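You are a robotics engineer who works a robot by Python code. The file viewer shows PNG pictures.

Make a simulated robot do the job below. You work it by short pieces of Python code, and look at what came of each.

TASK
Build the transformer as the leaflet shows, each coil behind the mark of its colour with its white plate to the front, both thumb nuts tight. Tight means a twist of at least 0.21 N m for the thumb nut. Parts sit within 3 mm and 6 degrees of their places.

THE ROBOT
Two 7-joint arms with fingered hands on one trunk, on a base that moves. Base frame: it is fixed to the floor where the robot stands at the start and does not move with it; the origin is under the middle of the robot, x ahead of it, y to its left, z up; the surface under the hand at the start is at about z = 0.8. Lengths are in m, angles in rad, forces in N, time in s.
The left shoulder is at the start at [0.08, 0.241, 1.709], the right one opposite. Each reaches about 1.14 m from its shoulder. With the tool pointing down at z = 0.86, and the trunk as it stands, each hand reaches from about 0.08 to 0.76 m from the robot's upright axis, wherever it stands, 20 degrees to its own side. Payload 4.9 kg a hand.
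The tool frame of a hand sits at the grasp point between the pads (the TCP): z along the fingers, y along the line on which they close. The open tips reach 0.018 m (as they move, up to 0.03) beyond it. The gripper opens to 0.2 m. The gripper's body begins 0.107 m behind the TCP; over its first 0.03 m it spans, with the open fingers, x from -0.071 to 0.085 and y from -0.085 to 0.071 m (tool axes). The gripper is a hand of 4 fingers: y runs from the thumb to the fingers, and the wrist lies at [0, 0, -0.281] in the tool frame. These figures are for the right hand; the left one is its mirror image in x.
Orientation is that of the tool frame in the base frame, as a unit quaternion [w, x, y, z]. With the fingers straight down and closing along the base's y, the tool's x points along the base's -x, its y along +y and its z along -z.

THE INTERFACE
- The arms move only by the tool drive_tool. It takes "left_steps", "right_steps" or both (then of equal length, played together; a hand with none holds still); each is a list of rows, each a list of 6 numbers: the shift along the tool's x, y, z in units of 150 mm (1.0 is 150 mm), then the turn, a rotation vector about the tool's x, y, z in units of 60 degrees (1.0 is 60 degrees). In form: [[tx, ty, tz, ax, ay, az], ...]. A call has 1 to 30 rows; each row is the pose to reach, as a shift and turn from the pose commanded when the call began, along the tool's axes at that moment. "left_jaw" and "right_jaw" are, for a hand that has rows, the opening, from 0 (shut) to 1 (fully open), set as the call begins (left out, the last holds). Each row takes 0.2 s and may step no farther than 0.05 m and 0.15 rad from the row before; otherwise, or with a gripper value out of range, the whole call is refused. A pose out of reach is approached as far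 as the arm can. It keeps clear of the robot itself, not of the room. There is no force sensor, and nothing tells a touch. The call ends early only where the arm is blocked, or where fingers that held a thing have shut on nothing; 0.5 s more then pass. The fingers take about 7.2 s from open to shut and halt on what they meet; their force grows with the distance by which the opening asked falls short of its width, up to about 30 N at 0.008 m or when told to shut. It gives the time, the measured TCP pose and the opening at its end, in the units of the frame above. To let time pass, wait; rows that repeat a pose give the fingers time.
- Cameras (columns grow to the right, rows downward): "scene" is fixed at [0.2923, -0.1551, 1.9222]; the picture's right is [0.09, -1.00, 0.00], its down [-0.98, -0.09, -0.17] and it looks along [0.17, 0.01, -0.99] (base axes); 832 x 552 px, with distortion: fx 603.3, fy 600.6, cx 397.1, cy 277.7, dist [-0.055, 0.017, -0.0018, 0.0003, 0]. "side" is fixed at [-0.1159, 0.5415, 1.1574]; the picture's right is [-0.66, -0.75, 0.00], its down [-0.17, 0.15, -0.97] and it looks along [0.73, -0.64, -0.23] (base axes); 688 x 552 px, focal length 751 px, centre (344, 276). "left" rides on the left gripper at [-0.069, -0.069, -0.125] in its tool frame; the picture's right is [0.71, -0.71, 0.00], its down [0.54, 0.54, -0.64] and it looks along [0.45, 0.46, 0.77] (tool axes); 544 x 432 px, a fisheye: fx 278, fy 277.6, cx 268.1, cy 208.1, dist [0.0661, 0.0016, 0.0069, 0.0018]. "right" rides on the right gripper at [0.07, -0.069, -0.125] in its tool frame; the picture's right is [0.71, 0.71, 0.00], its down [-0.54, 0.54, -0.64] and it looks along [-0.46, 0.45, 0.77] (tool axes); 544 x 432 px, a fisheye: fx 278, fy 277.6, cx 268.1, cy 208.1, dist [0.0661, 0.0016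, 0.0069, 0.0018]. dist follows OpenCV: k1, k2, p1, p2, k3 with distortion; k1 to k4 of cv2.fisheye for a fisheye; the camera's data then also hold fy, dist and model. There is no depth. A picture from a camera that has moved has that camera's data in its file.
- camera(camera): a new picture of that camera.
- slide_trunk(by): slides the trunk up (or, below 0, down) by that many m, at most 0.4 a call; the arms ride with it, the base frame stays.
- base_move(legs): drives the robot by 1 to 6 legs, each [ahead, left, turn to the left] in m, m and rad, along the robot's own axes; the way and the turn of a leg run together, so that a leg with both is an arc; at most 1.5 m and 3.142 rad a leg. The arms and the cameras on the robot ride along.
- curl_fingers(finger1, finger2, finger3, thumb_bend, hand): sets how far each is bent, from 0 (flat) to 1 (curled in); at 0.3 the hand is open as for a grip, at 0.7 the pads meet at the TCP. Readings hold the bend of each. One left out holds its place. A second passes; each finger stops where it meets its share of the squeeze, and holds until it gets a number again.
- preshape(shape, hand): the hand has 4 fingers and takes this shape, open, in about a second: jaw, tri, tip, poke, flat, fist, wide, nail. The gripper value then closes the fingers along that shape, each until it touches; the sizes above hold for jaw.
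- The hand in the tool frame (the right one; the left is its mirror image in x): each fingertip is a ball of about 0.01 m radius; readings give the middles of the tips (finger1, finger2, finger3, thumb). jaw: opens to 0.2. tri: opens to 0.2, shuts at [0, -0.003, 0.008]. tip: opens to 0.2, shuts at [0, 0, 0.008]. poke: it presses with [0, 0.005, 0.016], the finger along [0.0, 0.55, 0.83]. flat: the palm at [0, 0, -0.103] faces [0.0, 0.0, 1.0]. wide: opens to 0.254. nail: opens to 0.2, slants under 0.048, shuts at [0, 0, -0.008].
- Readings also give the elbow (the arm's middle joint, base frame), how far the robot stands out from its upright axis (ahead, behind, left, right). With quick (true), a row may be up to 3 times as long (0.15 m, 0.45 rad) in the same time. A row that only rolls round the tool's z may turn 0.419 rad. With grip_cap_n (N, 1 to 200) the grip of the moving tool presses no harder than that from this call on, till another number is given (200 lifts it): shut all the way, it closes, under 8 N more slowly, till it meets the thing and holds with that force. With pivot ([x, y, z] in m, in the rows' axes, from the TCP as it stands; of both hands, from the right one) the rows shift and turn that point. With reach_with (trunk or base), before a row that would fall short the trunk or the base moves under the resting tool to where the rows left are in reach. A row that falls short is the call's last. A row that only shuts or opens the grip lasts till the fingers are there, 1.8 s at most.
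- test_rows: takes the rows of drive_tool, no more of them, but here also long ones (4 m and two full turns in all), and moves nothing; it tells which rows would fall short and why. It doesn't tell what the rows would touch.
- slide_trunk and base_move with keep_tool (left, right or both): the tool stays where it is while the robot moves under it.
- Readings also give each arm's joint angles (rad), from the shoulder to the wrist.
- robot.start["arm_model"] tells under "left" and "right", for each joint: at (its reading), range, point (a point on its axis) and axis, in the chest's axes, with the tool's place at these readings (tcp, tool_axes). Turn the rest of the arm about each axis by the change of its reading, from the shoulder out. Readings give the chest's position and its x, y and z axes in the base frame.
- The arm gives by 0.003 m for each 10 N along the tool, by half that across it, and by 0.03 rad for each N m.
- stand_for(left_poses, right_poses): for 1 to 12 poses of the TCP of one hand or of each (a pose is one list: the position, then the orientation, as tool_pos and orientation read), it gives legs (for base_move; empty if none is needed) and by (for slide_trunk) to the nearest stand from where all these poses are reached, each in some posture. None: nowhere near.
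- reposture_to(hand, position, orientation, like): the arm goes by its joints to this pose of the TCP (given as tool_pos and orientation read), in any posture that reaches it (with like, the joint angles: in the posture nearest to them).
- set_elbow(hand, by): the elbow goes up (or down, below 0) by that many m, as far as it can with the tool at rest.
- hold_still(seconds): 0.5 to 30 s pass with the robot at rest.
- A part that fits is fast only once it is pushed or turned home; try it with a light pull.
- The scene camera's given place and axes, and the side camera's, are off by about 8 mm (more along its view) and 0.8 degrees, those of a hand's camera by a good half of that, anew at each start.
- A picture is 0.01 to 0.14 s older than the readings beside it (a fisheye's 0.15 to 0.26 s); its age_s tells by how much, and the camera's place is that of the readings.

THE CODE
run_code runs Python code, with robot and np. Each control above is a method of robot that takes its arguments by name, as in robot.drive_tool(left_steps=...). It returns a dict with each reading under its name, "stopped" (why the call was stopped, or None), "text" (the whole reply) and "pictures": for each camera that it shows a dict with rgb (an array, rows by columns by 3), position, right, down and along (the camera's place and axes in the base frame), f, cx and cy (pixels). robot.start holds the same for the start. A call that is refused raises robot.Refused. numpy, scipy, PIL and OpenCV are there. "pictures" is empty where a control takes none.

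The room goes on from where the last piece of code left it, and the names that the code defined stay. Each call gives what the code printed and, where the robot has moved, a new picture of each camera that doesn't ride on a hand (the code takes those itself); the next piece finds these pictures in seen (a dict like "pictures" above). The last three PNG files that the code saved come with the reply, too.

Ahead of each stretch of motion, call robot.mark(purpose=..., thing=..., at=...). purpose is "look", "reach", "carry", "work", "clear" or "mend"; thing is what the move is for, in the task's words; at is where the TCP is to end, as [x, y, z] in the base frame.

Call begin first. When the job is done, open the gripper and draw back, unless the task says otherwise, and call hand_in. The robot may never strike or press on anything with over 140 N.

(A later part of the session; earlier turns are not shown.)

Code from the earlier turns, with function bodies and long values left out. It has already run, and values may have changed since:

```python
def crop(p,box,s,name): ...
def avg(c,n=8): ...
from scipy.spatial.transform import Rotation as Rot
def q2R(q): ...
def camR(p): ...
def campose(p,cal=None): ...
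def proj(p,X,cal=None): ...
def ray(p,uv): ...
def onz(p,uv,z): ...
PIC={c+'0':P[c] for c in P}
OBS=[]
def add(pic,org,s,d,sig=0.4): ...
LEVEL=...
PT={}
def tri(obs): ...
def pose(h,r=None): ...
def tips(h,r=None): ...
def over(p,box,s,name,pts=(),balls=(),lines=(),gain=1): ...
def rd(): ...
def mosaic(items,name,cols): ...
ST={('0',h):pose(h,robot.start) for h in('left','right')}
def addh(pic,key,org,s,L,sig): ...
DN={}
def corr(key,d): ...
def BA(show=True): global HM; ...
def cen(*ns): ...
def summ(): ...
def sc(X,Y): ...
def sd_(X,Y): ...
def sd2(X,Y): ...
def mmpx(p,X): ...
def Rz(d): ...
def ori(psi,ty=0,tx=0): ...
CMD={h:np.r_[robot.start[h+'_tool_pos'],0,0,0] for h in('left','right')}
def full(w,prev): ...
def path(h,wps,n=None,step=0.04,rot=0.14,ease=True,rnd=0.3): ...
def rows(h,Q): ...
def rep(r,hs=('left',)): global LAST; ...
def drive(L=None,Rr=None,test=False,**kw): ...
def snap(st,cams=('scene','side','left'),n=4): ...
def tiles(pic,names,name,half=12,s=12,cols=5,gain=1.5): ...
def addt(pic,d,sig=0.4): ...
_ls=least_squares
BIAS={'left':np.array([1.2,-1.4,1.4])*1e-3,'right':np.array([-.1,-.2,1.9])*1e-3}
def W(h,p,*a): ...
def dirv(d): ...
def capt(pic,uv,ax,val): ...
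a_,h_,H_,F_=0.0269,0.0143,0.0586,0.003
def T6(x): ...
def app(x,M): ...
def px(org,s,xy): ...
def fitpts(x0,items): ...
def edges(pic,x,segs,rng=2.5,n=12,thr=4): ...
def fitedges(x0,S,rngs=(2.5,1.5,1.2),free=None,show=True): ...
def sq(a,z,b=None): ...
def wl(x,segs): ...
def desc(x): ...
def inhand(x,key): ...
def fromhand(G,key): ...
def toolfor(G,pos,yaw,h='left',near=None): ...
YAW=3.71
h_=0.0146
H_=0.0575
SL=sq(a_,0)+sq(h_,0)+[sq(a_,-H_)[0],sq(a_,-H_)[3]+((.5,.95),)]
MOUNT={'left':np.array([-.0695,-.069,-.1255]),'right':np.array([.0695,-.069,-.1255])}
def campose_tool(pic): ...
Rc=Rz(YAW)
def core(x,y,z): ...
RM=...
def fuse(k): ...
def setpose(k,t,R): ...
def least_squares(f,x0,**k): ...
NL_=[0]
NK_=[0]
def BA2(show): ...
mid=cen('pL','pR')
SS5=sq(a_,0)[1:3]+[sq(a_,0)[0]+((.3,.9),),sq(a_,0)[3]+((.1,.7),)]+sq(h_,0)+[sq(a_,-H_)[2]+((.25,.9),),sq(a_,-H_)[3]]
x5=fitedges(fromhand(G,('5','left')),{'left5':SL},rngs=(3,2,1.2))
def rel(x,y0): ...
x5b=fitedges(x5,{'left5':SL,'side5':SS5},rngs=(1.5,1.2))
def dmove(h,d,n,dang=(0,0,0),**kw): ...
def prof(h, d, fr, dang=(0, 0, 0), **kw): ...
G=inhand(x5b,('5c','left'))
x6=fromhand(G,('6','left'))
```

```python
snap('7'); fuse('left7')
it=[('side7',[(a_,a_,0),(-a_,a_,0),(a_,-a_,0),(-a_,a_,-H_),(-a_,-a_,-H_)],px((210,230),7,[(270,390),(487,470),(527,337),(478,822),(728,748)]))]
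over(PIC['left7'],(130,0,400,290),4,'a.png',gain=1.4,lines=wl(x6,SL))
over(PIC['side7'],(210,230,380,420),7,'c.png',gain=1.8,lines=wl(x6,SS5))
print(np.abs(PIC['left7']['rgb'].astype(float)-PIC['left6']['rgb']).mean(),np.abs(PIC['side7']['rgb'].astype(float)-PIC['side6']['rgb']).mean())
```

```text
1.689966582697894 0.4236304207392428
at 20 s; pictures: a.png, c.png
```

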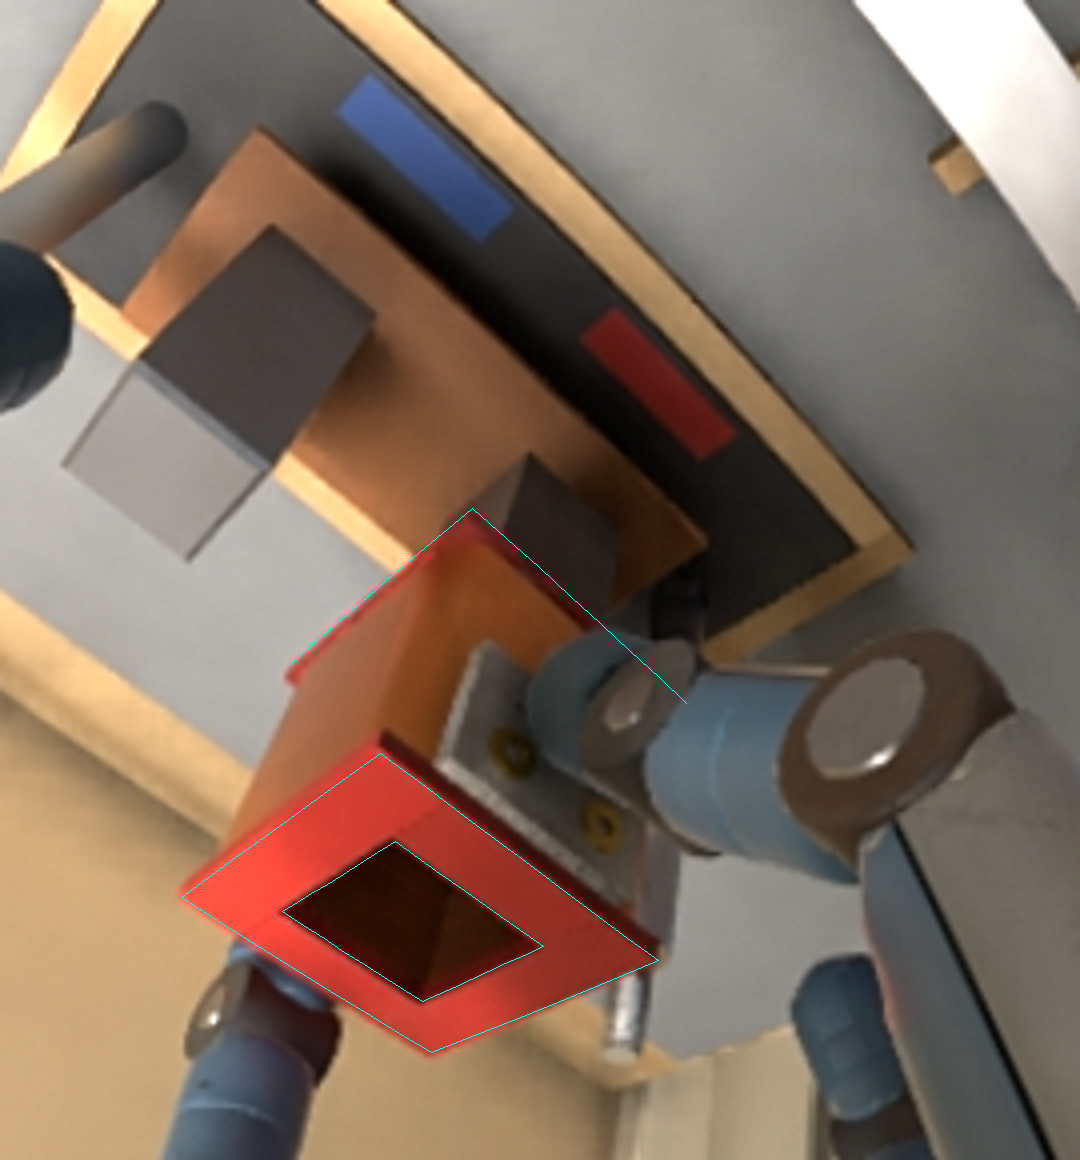

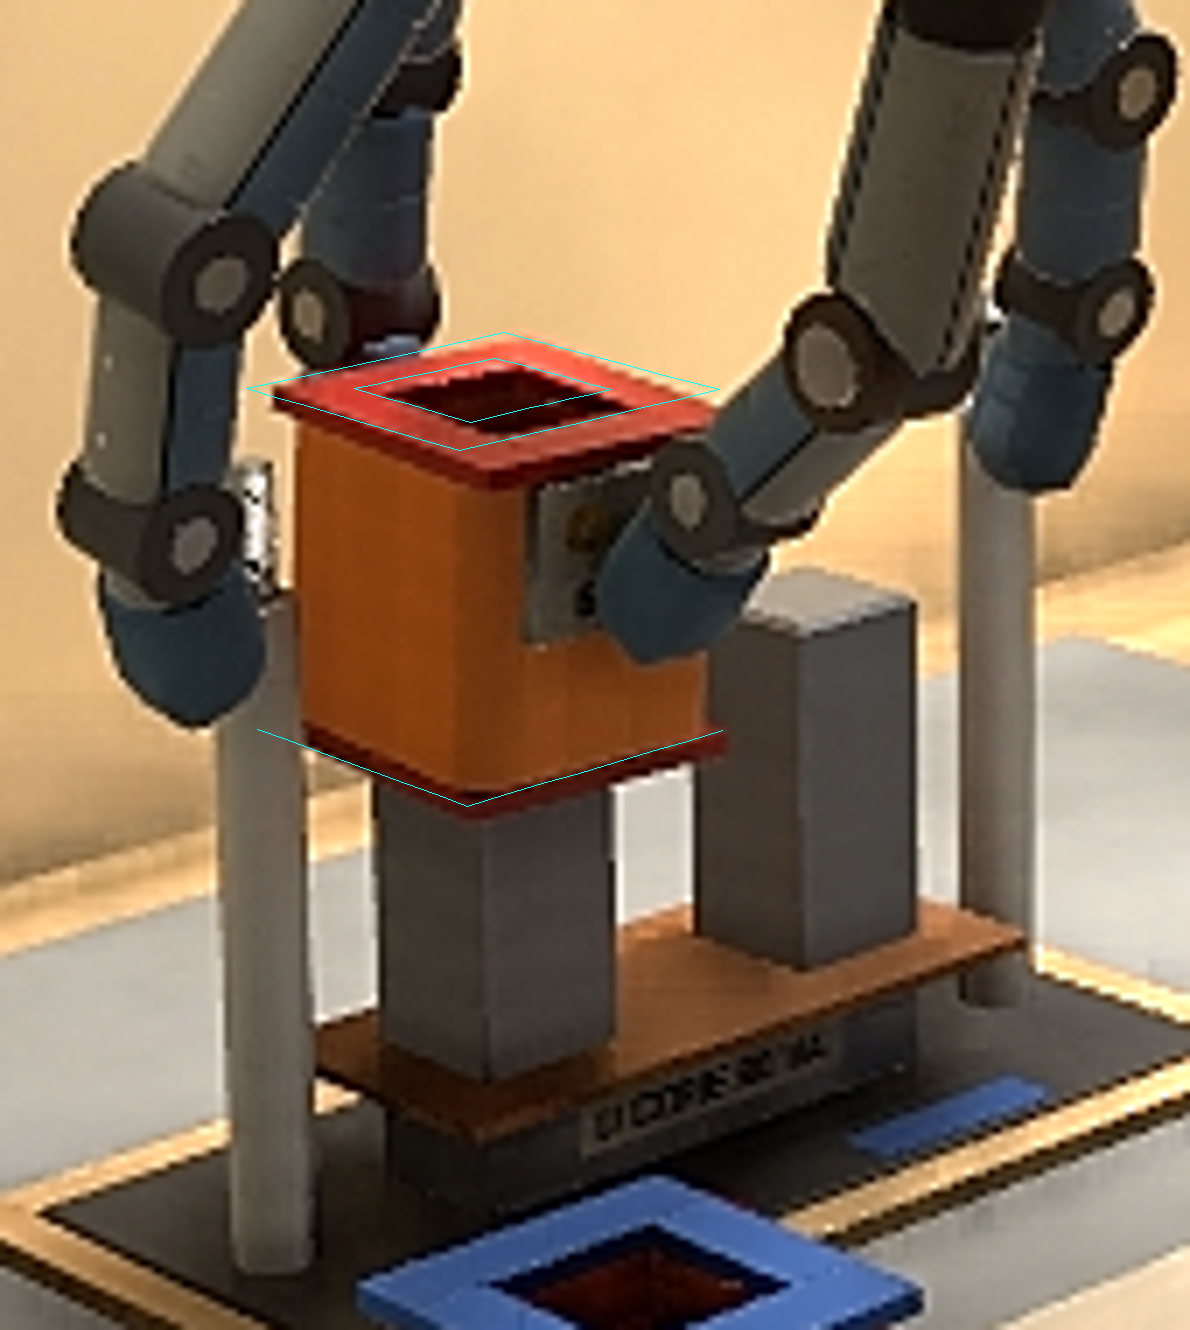

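```python
r=prof('left',[0,0,-.0525],[.07,.18,.32,.46,.6,.73,.84,.93,1])
snap('8'); fuse('left8')
xs=np.r_[core(-.0004,.0347,.8405+H_),0,0,np.radians(YAW)]
over(PIC['left8'],(130,0,400,290),4,'a.png',gain=1.4,lines=wl(xs,SL))
over(PIC['side8'],(210,250,380,440),7,'c.png',gain=1.8,lines=wl(xs,SS5))
```

```text
t 22.0 stopped None
left [0.5288 0.052  0.8888] err mm [ 0.3 -1.3  2.9] deg [-0.34 -0.2  -0.09] w 0.0808 bend [0.36, 0.49, 0.42, 0.7]
  tips [[-0.0944, -0.0001, 0.0074], [-0.0006, 0.0577, 0.0183], [0.0803, 0.0003, 0.0079], [0.0001, -0.0124, 0.0094]] q [-0.129, -0.031, -0.321, 1.464, -0.129, -1.243, 0.545]
at 22 s; pictures: scene, side, a.png, c.png
```

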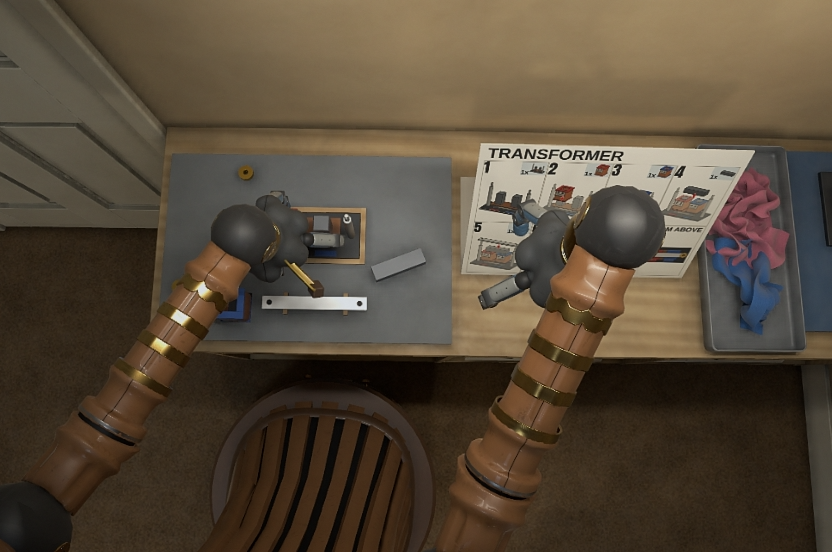

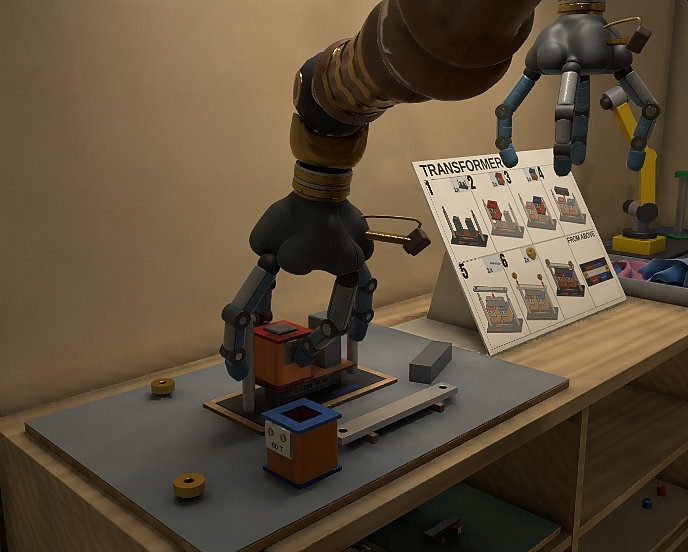

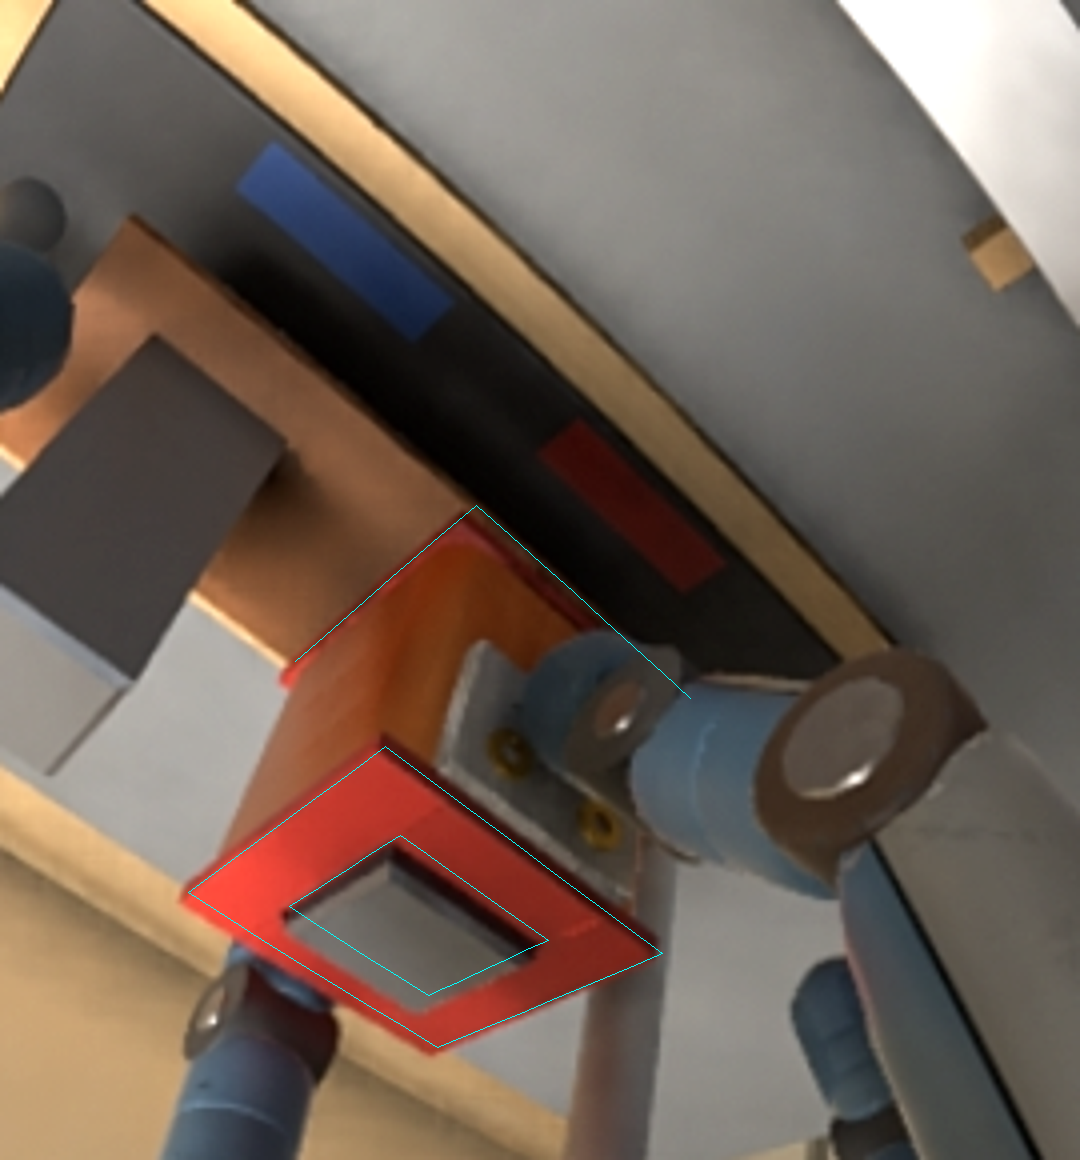

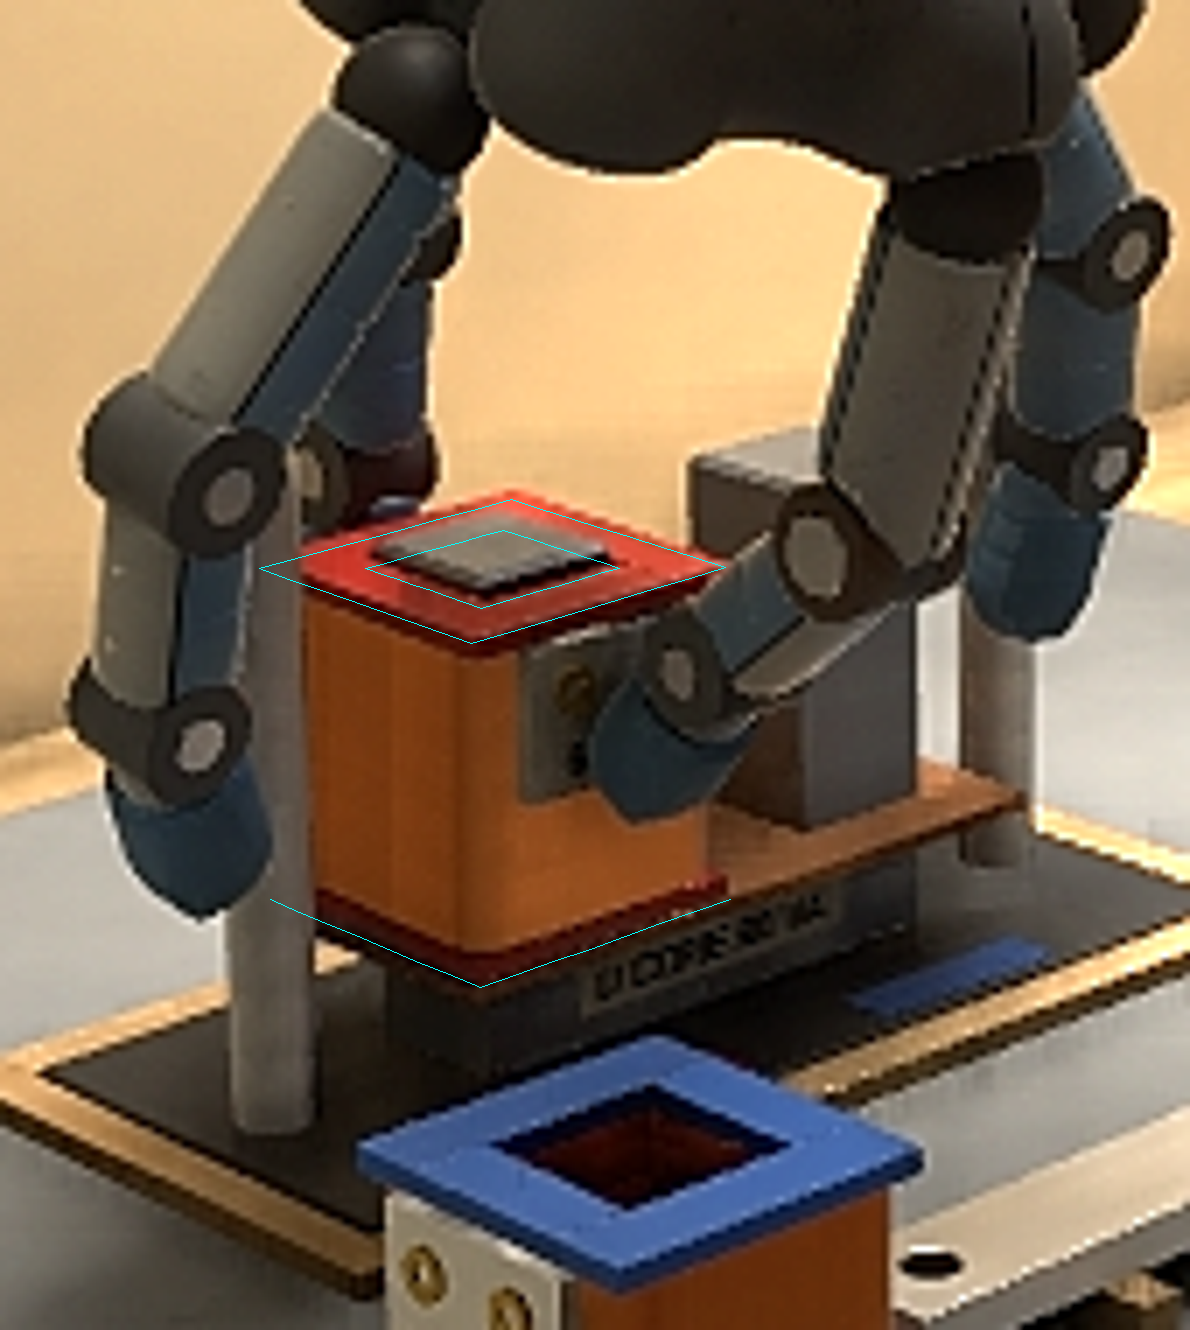

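```python
robot.mark(purpose='clear',thing='red coil',at=[0.529,0.053,0.99])
r=robot.curl_fingers(finger2=0.44,thumb_bend=0.63,finger3=0.15,hand='left'); rep(r)
blue=cen('bFL','bFR','bNL','bNR')
h=np.array([PT[n] for n in('bFL','bFR','bNR','bNL')]); ay=np.degrees(np.arctan2(*(h-np.roll(h,1,0))[:,1::-1].T))%90; print(ay)
g=blue+dirv(93.6)*0.0235+[0,0,-0.006]
BIAS['left']=np.array([.4,-.8,2.3])*1e-3
c=CMD['left']
Q=path('left',[[c[0],c[1],1.01,-90,0,-10],W('left',[g[0]+.01,g[1]-.005,0.99],-172,0,0),W('left',g,-176.4,0,0)],rnd=0.3,step=0.035)
print(len(Q)); print(Q[:8])
robot.mark(purpose='reach',thing='blue coil',at=[float(v) for v in g])
r=drive(Q,grip_cap_n=15)
snap('9'); fuse('left9')
xb=np.r_[blue,0,0,np.radians(93.6-180)]
xx=fitedges(xb,{'left9':sq(a_,0)+sq(h_,0)},rngs=(4,2,1.2),free=[0,1,2,5]); desc(xx); print(inhand(xx,('9','left')))
over(PIC['left9'],(0,0,544,432),2.5,'a.png',gain=1.4,lines=wl(xx,SL))
over(PIC['side9'],(180,290,400,510),5,'c.png',gain=1.8,lines=wl(xs,SS5))
```

```text
t 23.3 stopped None
left [0.5289 0.0513 0.8864] err mm [ 0.4 -2.   0.5] deg [-0.18 -0.2  -0.07] w 0.0842 bend [0.36, 0.43, 0.28, 0.63]
  tips [[-0.0944, -0.0001, 0.0074], [0.0, 0.0758, 0.0148], [0.1142, 0.0006, 0.0006], [0.0003, -0.0271, 0.0088]] q [-0.131, -0.033, -0.323, 1.463, -0.131, -1.241, 0.548]
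[3.2076 3.6214 3.2036 3.4463]
18
[[   0.5285    0.0533    0.9025  -86.6392    0.434   -12.0952]
 [   0.5285    0.0533    0.9357  -87.6756    0.3002  -11.4491]
 [   0.5285    0.0533    0.9688  -88.712     0.1663  -10.803 ]
 [   0.523     0.0586    0.9958  -93.8184    0.0527   -9.7389]
 [   0.5135    0.0678    1.0029 -101.3411    0.016    -8.679 ]
 [   0.5038    0.0772    1.0043 -108.8759    0.0023   -7.7071]
 [   0.4939    0.0868    1.0028 -116.4163    0.       -6.7785]
 [   0.484     0.0963    1.0008 -123.9577    0.       -5.8588]]
t 27.4 stopped None
left [0.4107 0.1609 0.8615] err mm [-0.4 -1.4  1.3] deg [0.11 0.   0.41] w 0.0842 bend [0.36, 0.44, 0.15, 0.63]
  tips [[-0.0944, -0.0001, 0.0074], [-0.001, 0.075, 0.0077], [0.1324, 0.0006, -0.0043], [0.0003, -0.0271, 0.0088]] q [-0.176, -0.225, -0.045, 1.599, -0.012, -1.372, -1.281]
edges 96 rms 0.12
pos [0.4133 0.1372 0.8696] yaw -86.85 axis lean x,y deg [ 0. -0.]
(array([ 0.001 ,  0.024 , -0.0082]), array([[-0.0136,  0.9999,  0.0008],
       [ 0.9999,  0.0136, -0.0018],
       [-0.0018,  0.0008, -1.    ]]))
at 27 s; pictures: scene, side, a.png, c.png
```

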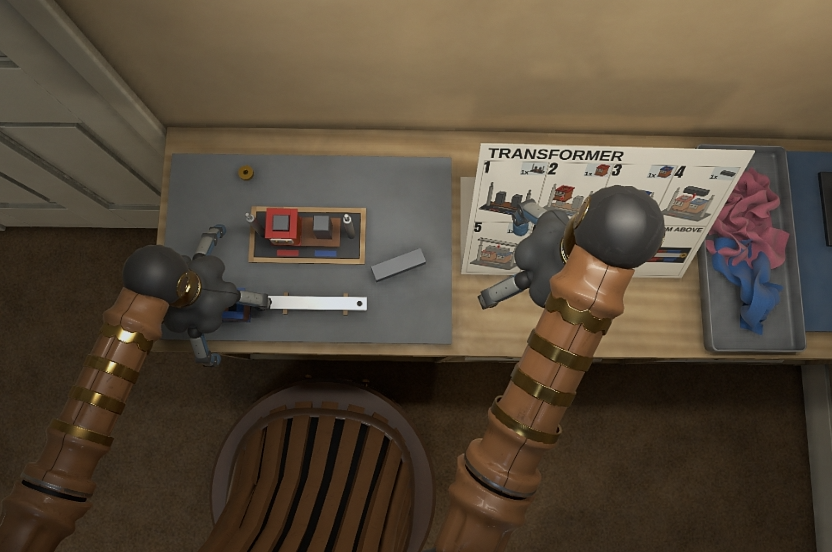

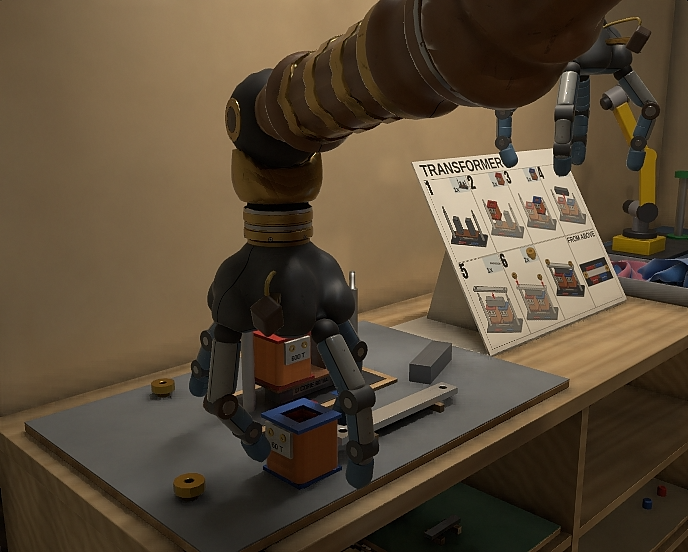

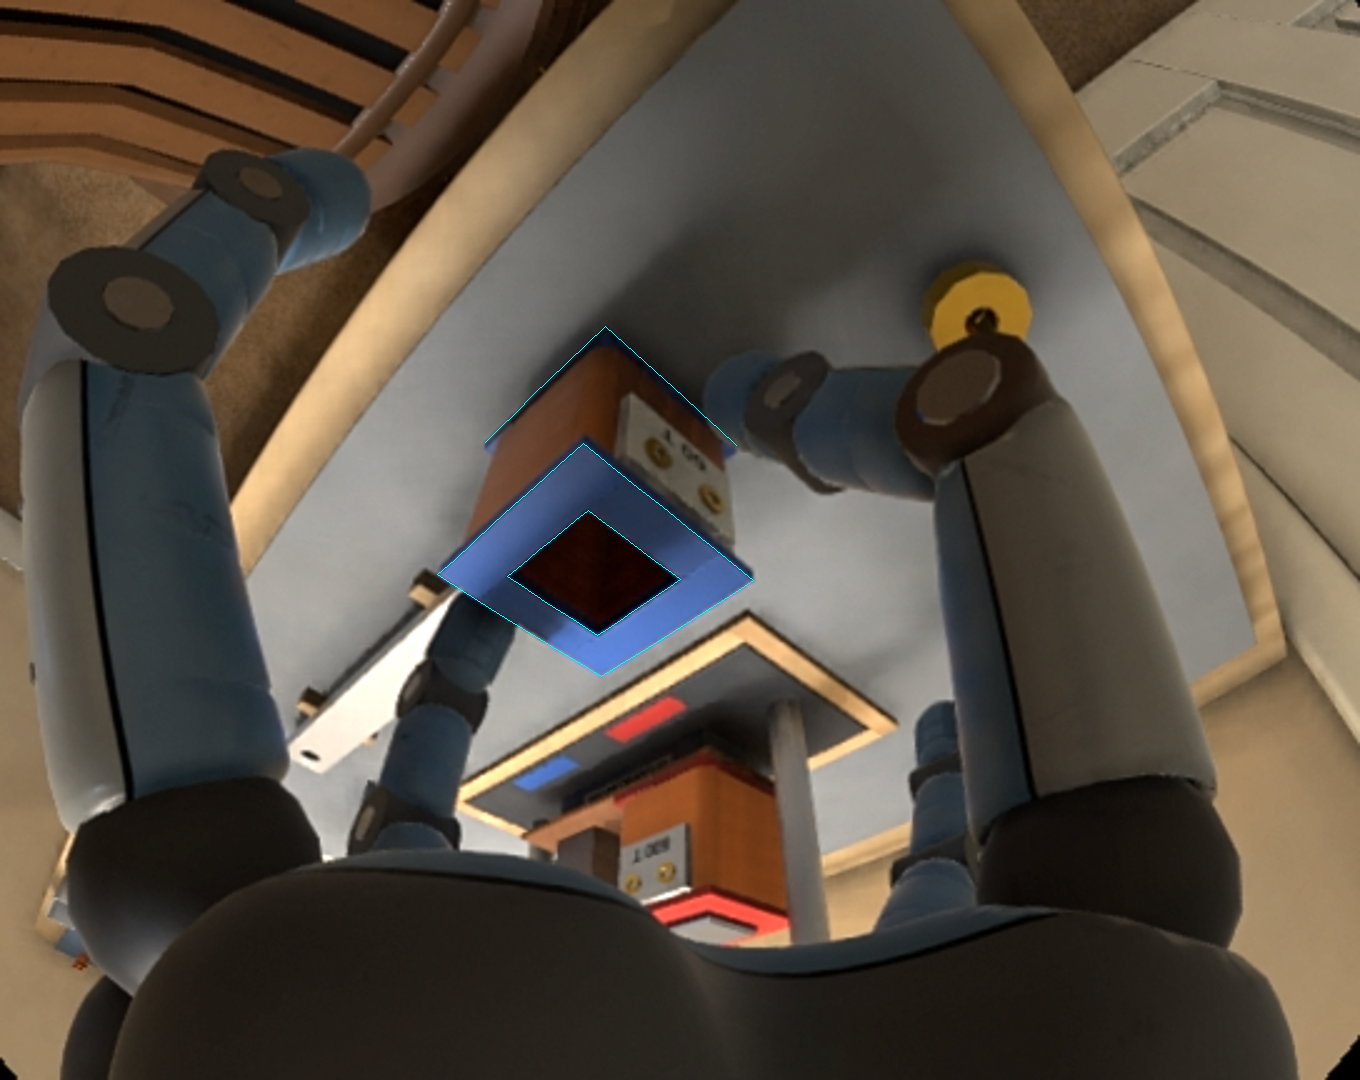

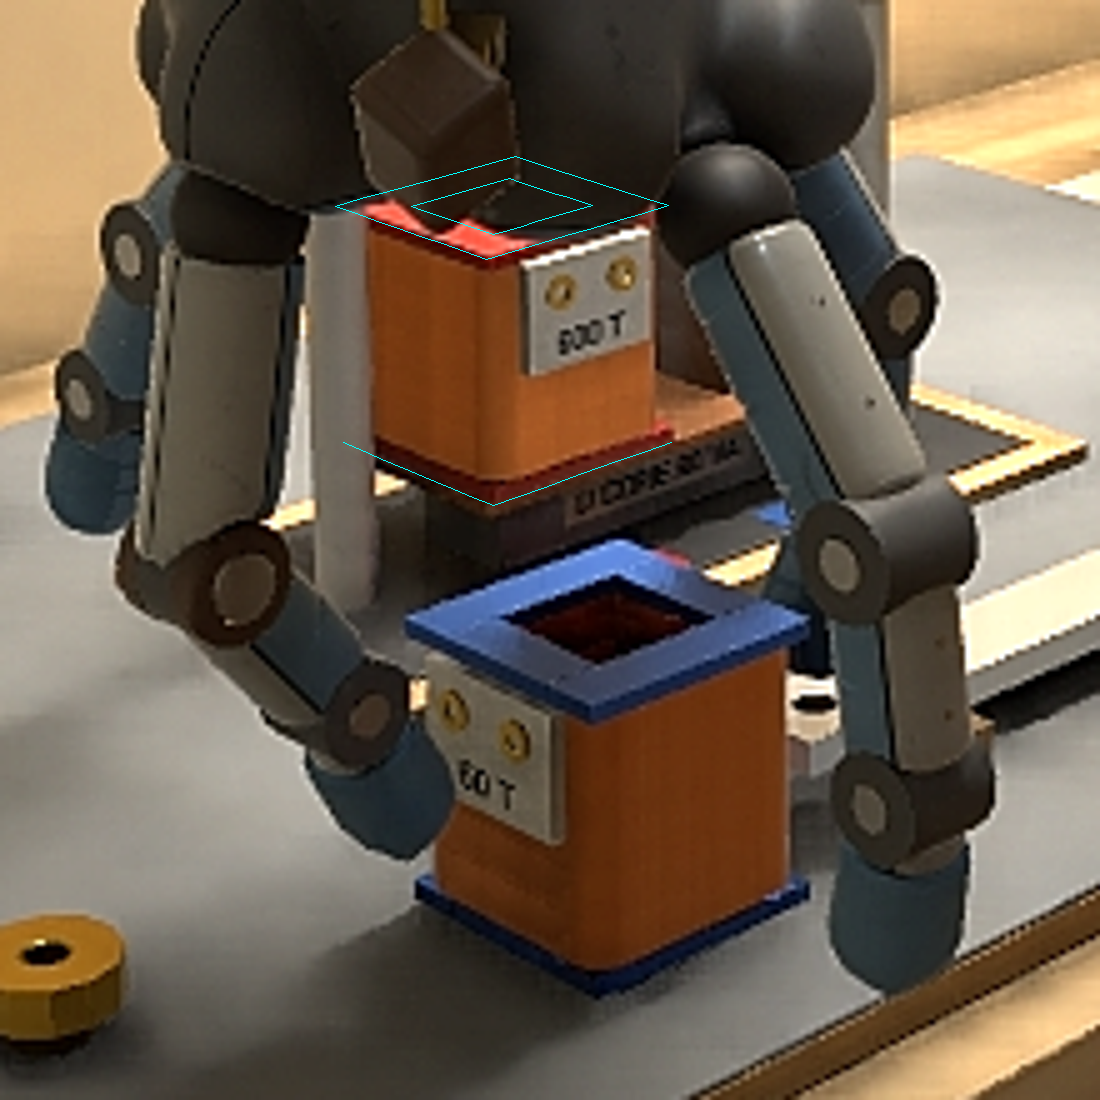

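```python
r=robot.curl_fingers(finger2=0.7,thumb_bend=0.7,hand='left'); rep(r)
robot.mark(purpose='carry',thing='blue coil',at=[0.535,-0.015,0.89])
r=prof('left',[0,0,.04],[.02,.12,.4,.75,1])
snap('10'); fuse('left10')
x10=fromhand(G,('10','left'))
over(PIC['left10'],(150,70,400,290),5,'a.png',gain=1.4,lines=wl(x10,SL))
over(PIC['side10'],(210,310,390,490),6,'c.png',gain=1.8)
```

```text
t 28.6 stopped None
left [0.4098 0.1635 0.8621] err mm [-1.3  1.2  1.9] deg [0.11 0.   0.41] w 0.0809 bend [0.36, 0.48, 0.15, 0.7]
  tips [[-0.0944, -0.0001, 0.0074], [-0.0002, 0.0634, 0.0131], [0.1324, 0.0006, -0.0043], [0.0, -0.0102, 0.0089]] q [-0.176, -0.225, -0.045, 1.6, -0.012, -1.372, -1.281]
t 30.1 stopped None
left [0.412  0.1626 0.902 ] err mm [0.9 0.3 1.8] deg [ 0.12 -0.11  0.41] w 0.0807 bend [0.36, 0.49, 0.15, 0.7]
  tips [[-0.0944, -0.0001, 0.0074], [0.0003, 0.0575, 0.0164], [0.1324, 0.0006, -0.0043], [0.0001, -0.0095, 0.0076]] q [-0.176, -0.246, -0.044, 1.721, -0.012, -1.471, -1.283]
at 30 s; pictures: scene, side, a.png, c.png
```

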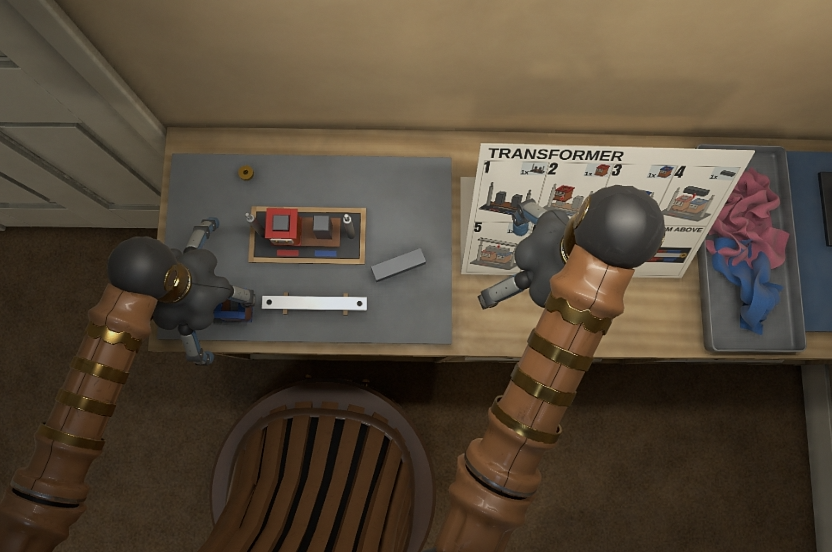

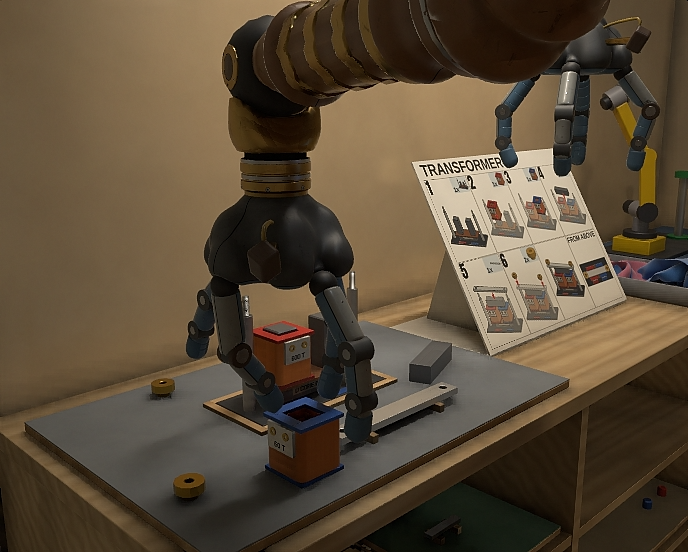

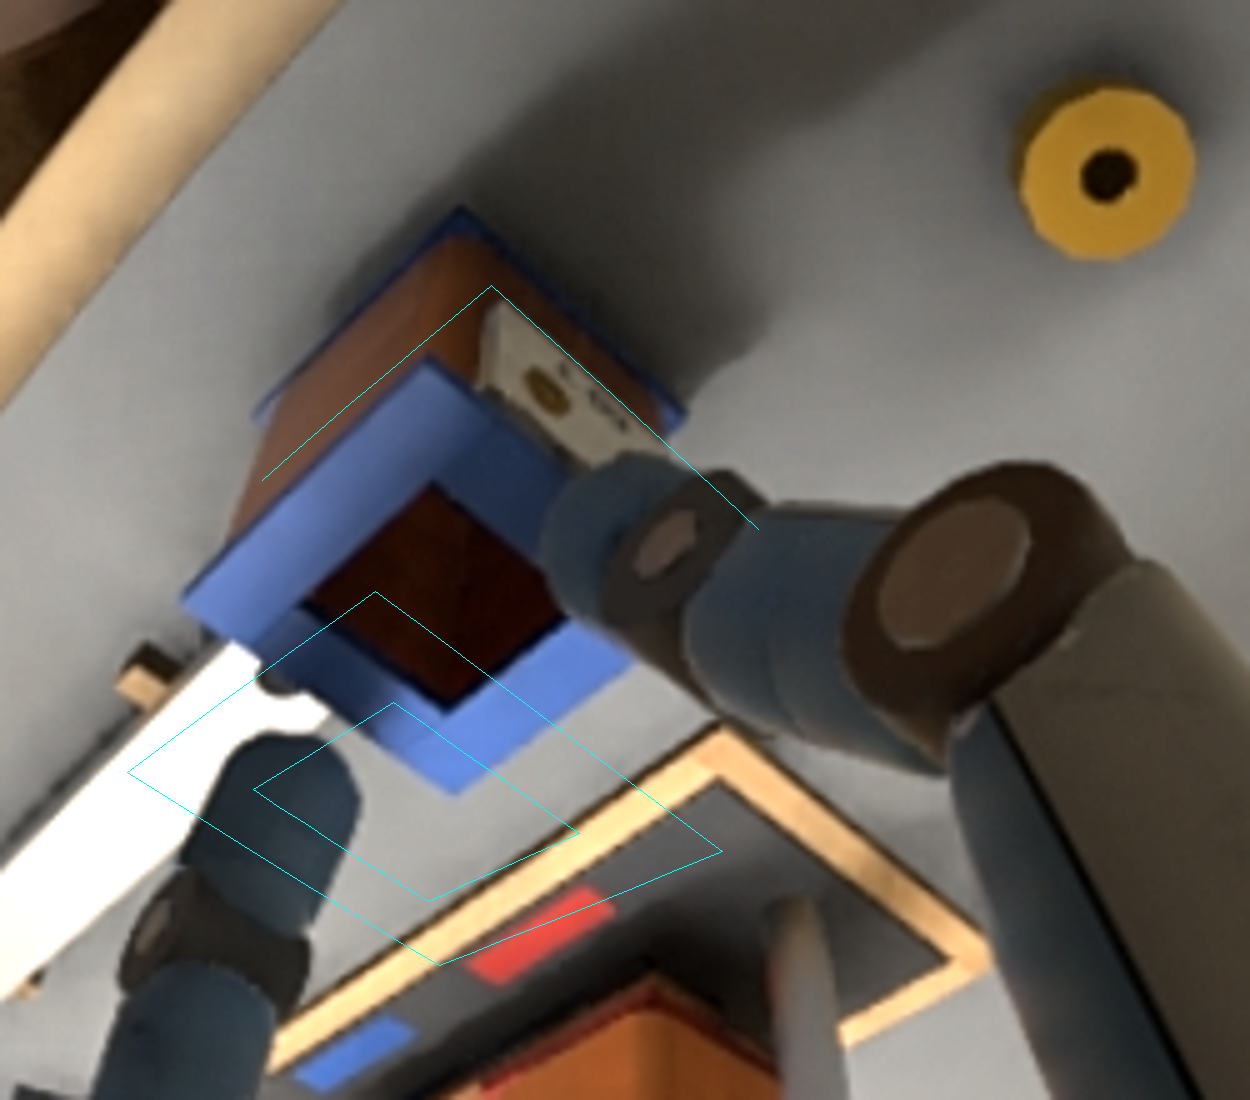

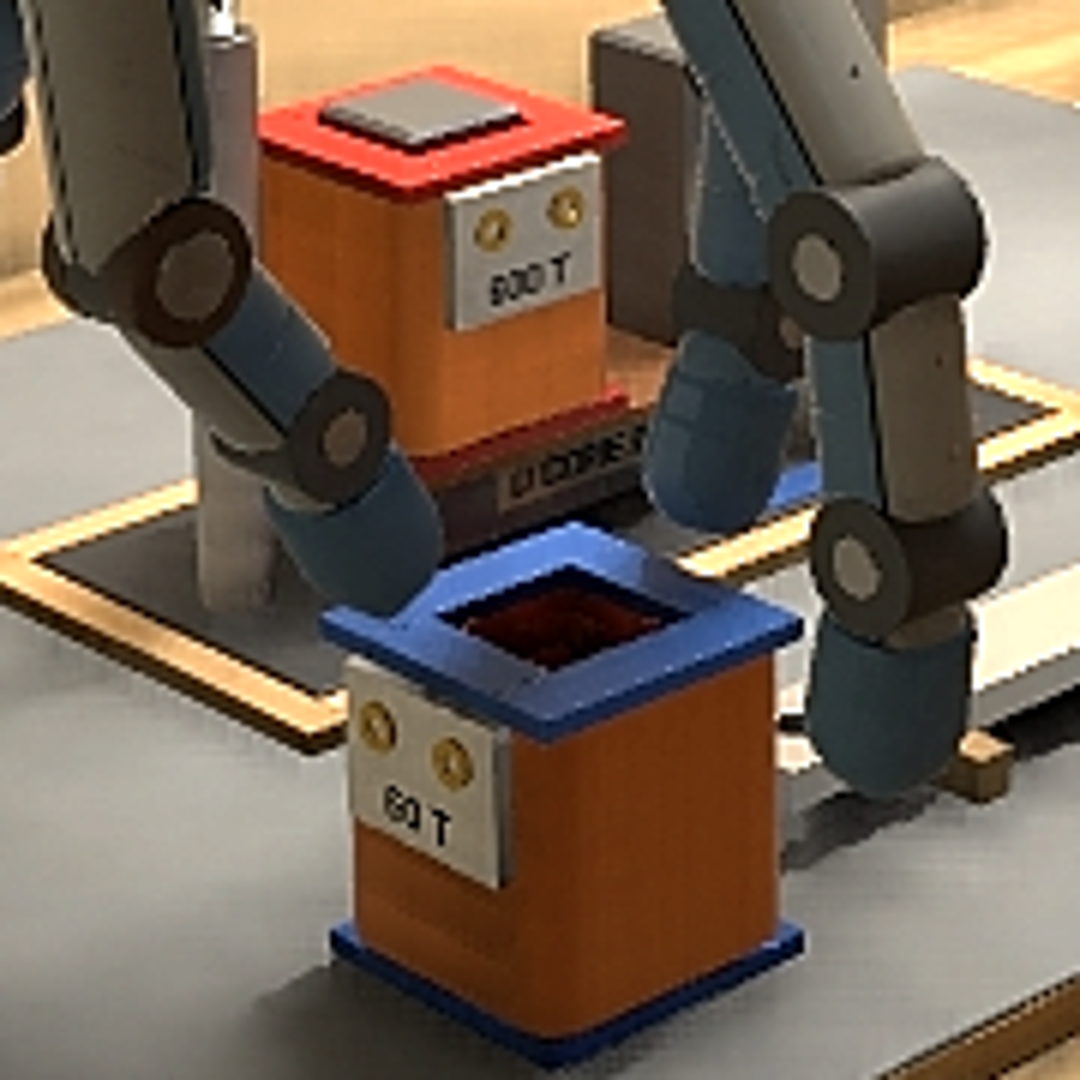

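```python
xx=fitedges(xx+[0,-.002,0,0,0,0],{'left10':[sq(a_,0)[0],sq(a_,0)[1],sq(a_,0)[2]+((.1,.6),),sq(h_,0)[0],sq(h_,0)[1],sq(h_,0)[2]+((.1,.7),)],'side10':[sq(a_,0)[0],sq(a_,0)[1],sq(a_,0)[3],sq(a_,-H_)[0],sq(a_,-H_)[3]]+sq(h_,0)},rngs=(3,2,1.2),free=[0,1,5]); desc(xx)
g=np.r_[xx[:2],.8685]+dirv(93.4)*0.0175+[0,0,-0.005]
robot.mark(purpose='mend',thing='blue coil',at=[float(v) for v in g])
r=robot.curl_fingers(finger2=0.46,thumb_bend=0.61,hand='left'); rep(r)
BIAS['left']=np.array([0,0,1.7])*1e-3
r=prof('left',np.array(W('left',g))-CMD['left'][:3],[.1,.35,.65,.88,1],dang=(-.6,0,0),grip_cap_n=20)
r=robot.curl_fingers(finger2=0.7,thumb_bend=0.7,hand='left'); rep(r)
r=robot.hold_still(seconds=1.0); rep(r)
snap('11'); fuse('left11')
over(PIC['left11'],(150,70,400,290),5,'a.png',gain=1.4)
over(PIC['side11'],(210,330,390,510),6,'c.png',gain=1.8)
```

```text
edges 137 rms 0.39
pos [0.4138 0.1363 0.8696] yaw -86.9 axis lean x,y deg [ 0. -0.]
t 31.3 stopped None
left [0.4118 0.1623 0.9015] err mm [0.7 0.  1.3] deg [0.11 0.   0.41] w 0.0843 bend [0.36, 0.46, 0.15, 0.62]
  tips [[-0.0944, -0.0001, 0.0074], [0.0001, 0.0695, 0.0123], [0.1324, 0.0006, -0.0043], [0.0, -0.0275, 0.0072]] q [-0.176, -0.246, -0.044, 1.717, -0.012, -1.471, -1.283]
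t 32.7 stopped None
left [0.4128 0.1535 0.8633] err mm [ 0.  -0.3  1.5] deg [ 0.24 -0.45 -0.14] w 0.0856 bend [0.36, 0.46, 0.15, 0.61]
  tips [[-0.0944, -0.0001, 0.0074], [0.0004, 0.0699, 0.008], [0.1324, 0.0006, -0.0043], [0.0002, -0.032, 0.0083]] q [-0.188, -0.222, -0.056, 1.604, -0.017, -1.375, -1.274]
t 33.9 stopped None
left [0.4126 0.1547 0.8656] err mm [-0.2  0.9  3.8] deg [ 0.24 -0.45 -0.14] w 0.0814 bend [0.36, 0.5, 0.15, 0.7]
  tips [[-0.0944, -0.0001, 0.0074], [-0.0001, 0.057, 0.0138], [0.1324, 0.0006, -0.0043], [-0.0001, -0.0162, 0.0107]] q [-0.187, -0.222, -0.056, 1.607, -0.019, -1.377, -1.276]
t 34.9 stopped None
left [0.413  0.1547 0.8655] err mm [0.2 0.9 3.7] deg [ 0.01 -0.34 -0.14] w 0.0803 bend [0.36, 0.46, 0.15, 0.69]
  tips [[-0.0944, -0.0001, 0.0074], [0.0005, 0.0664, 0.0172], [0.1324, 0.0006, -0.0043], [0.0009, -0.0046, 0.0039]] q [-0.187, -0.223, -0.054, 1.609, -0.014, -1.379, -1.279]
at 35 s; pictures: scene, side, a.png, c.png
```

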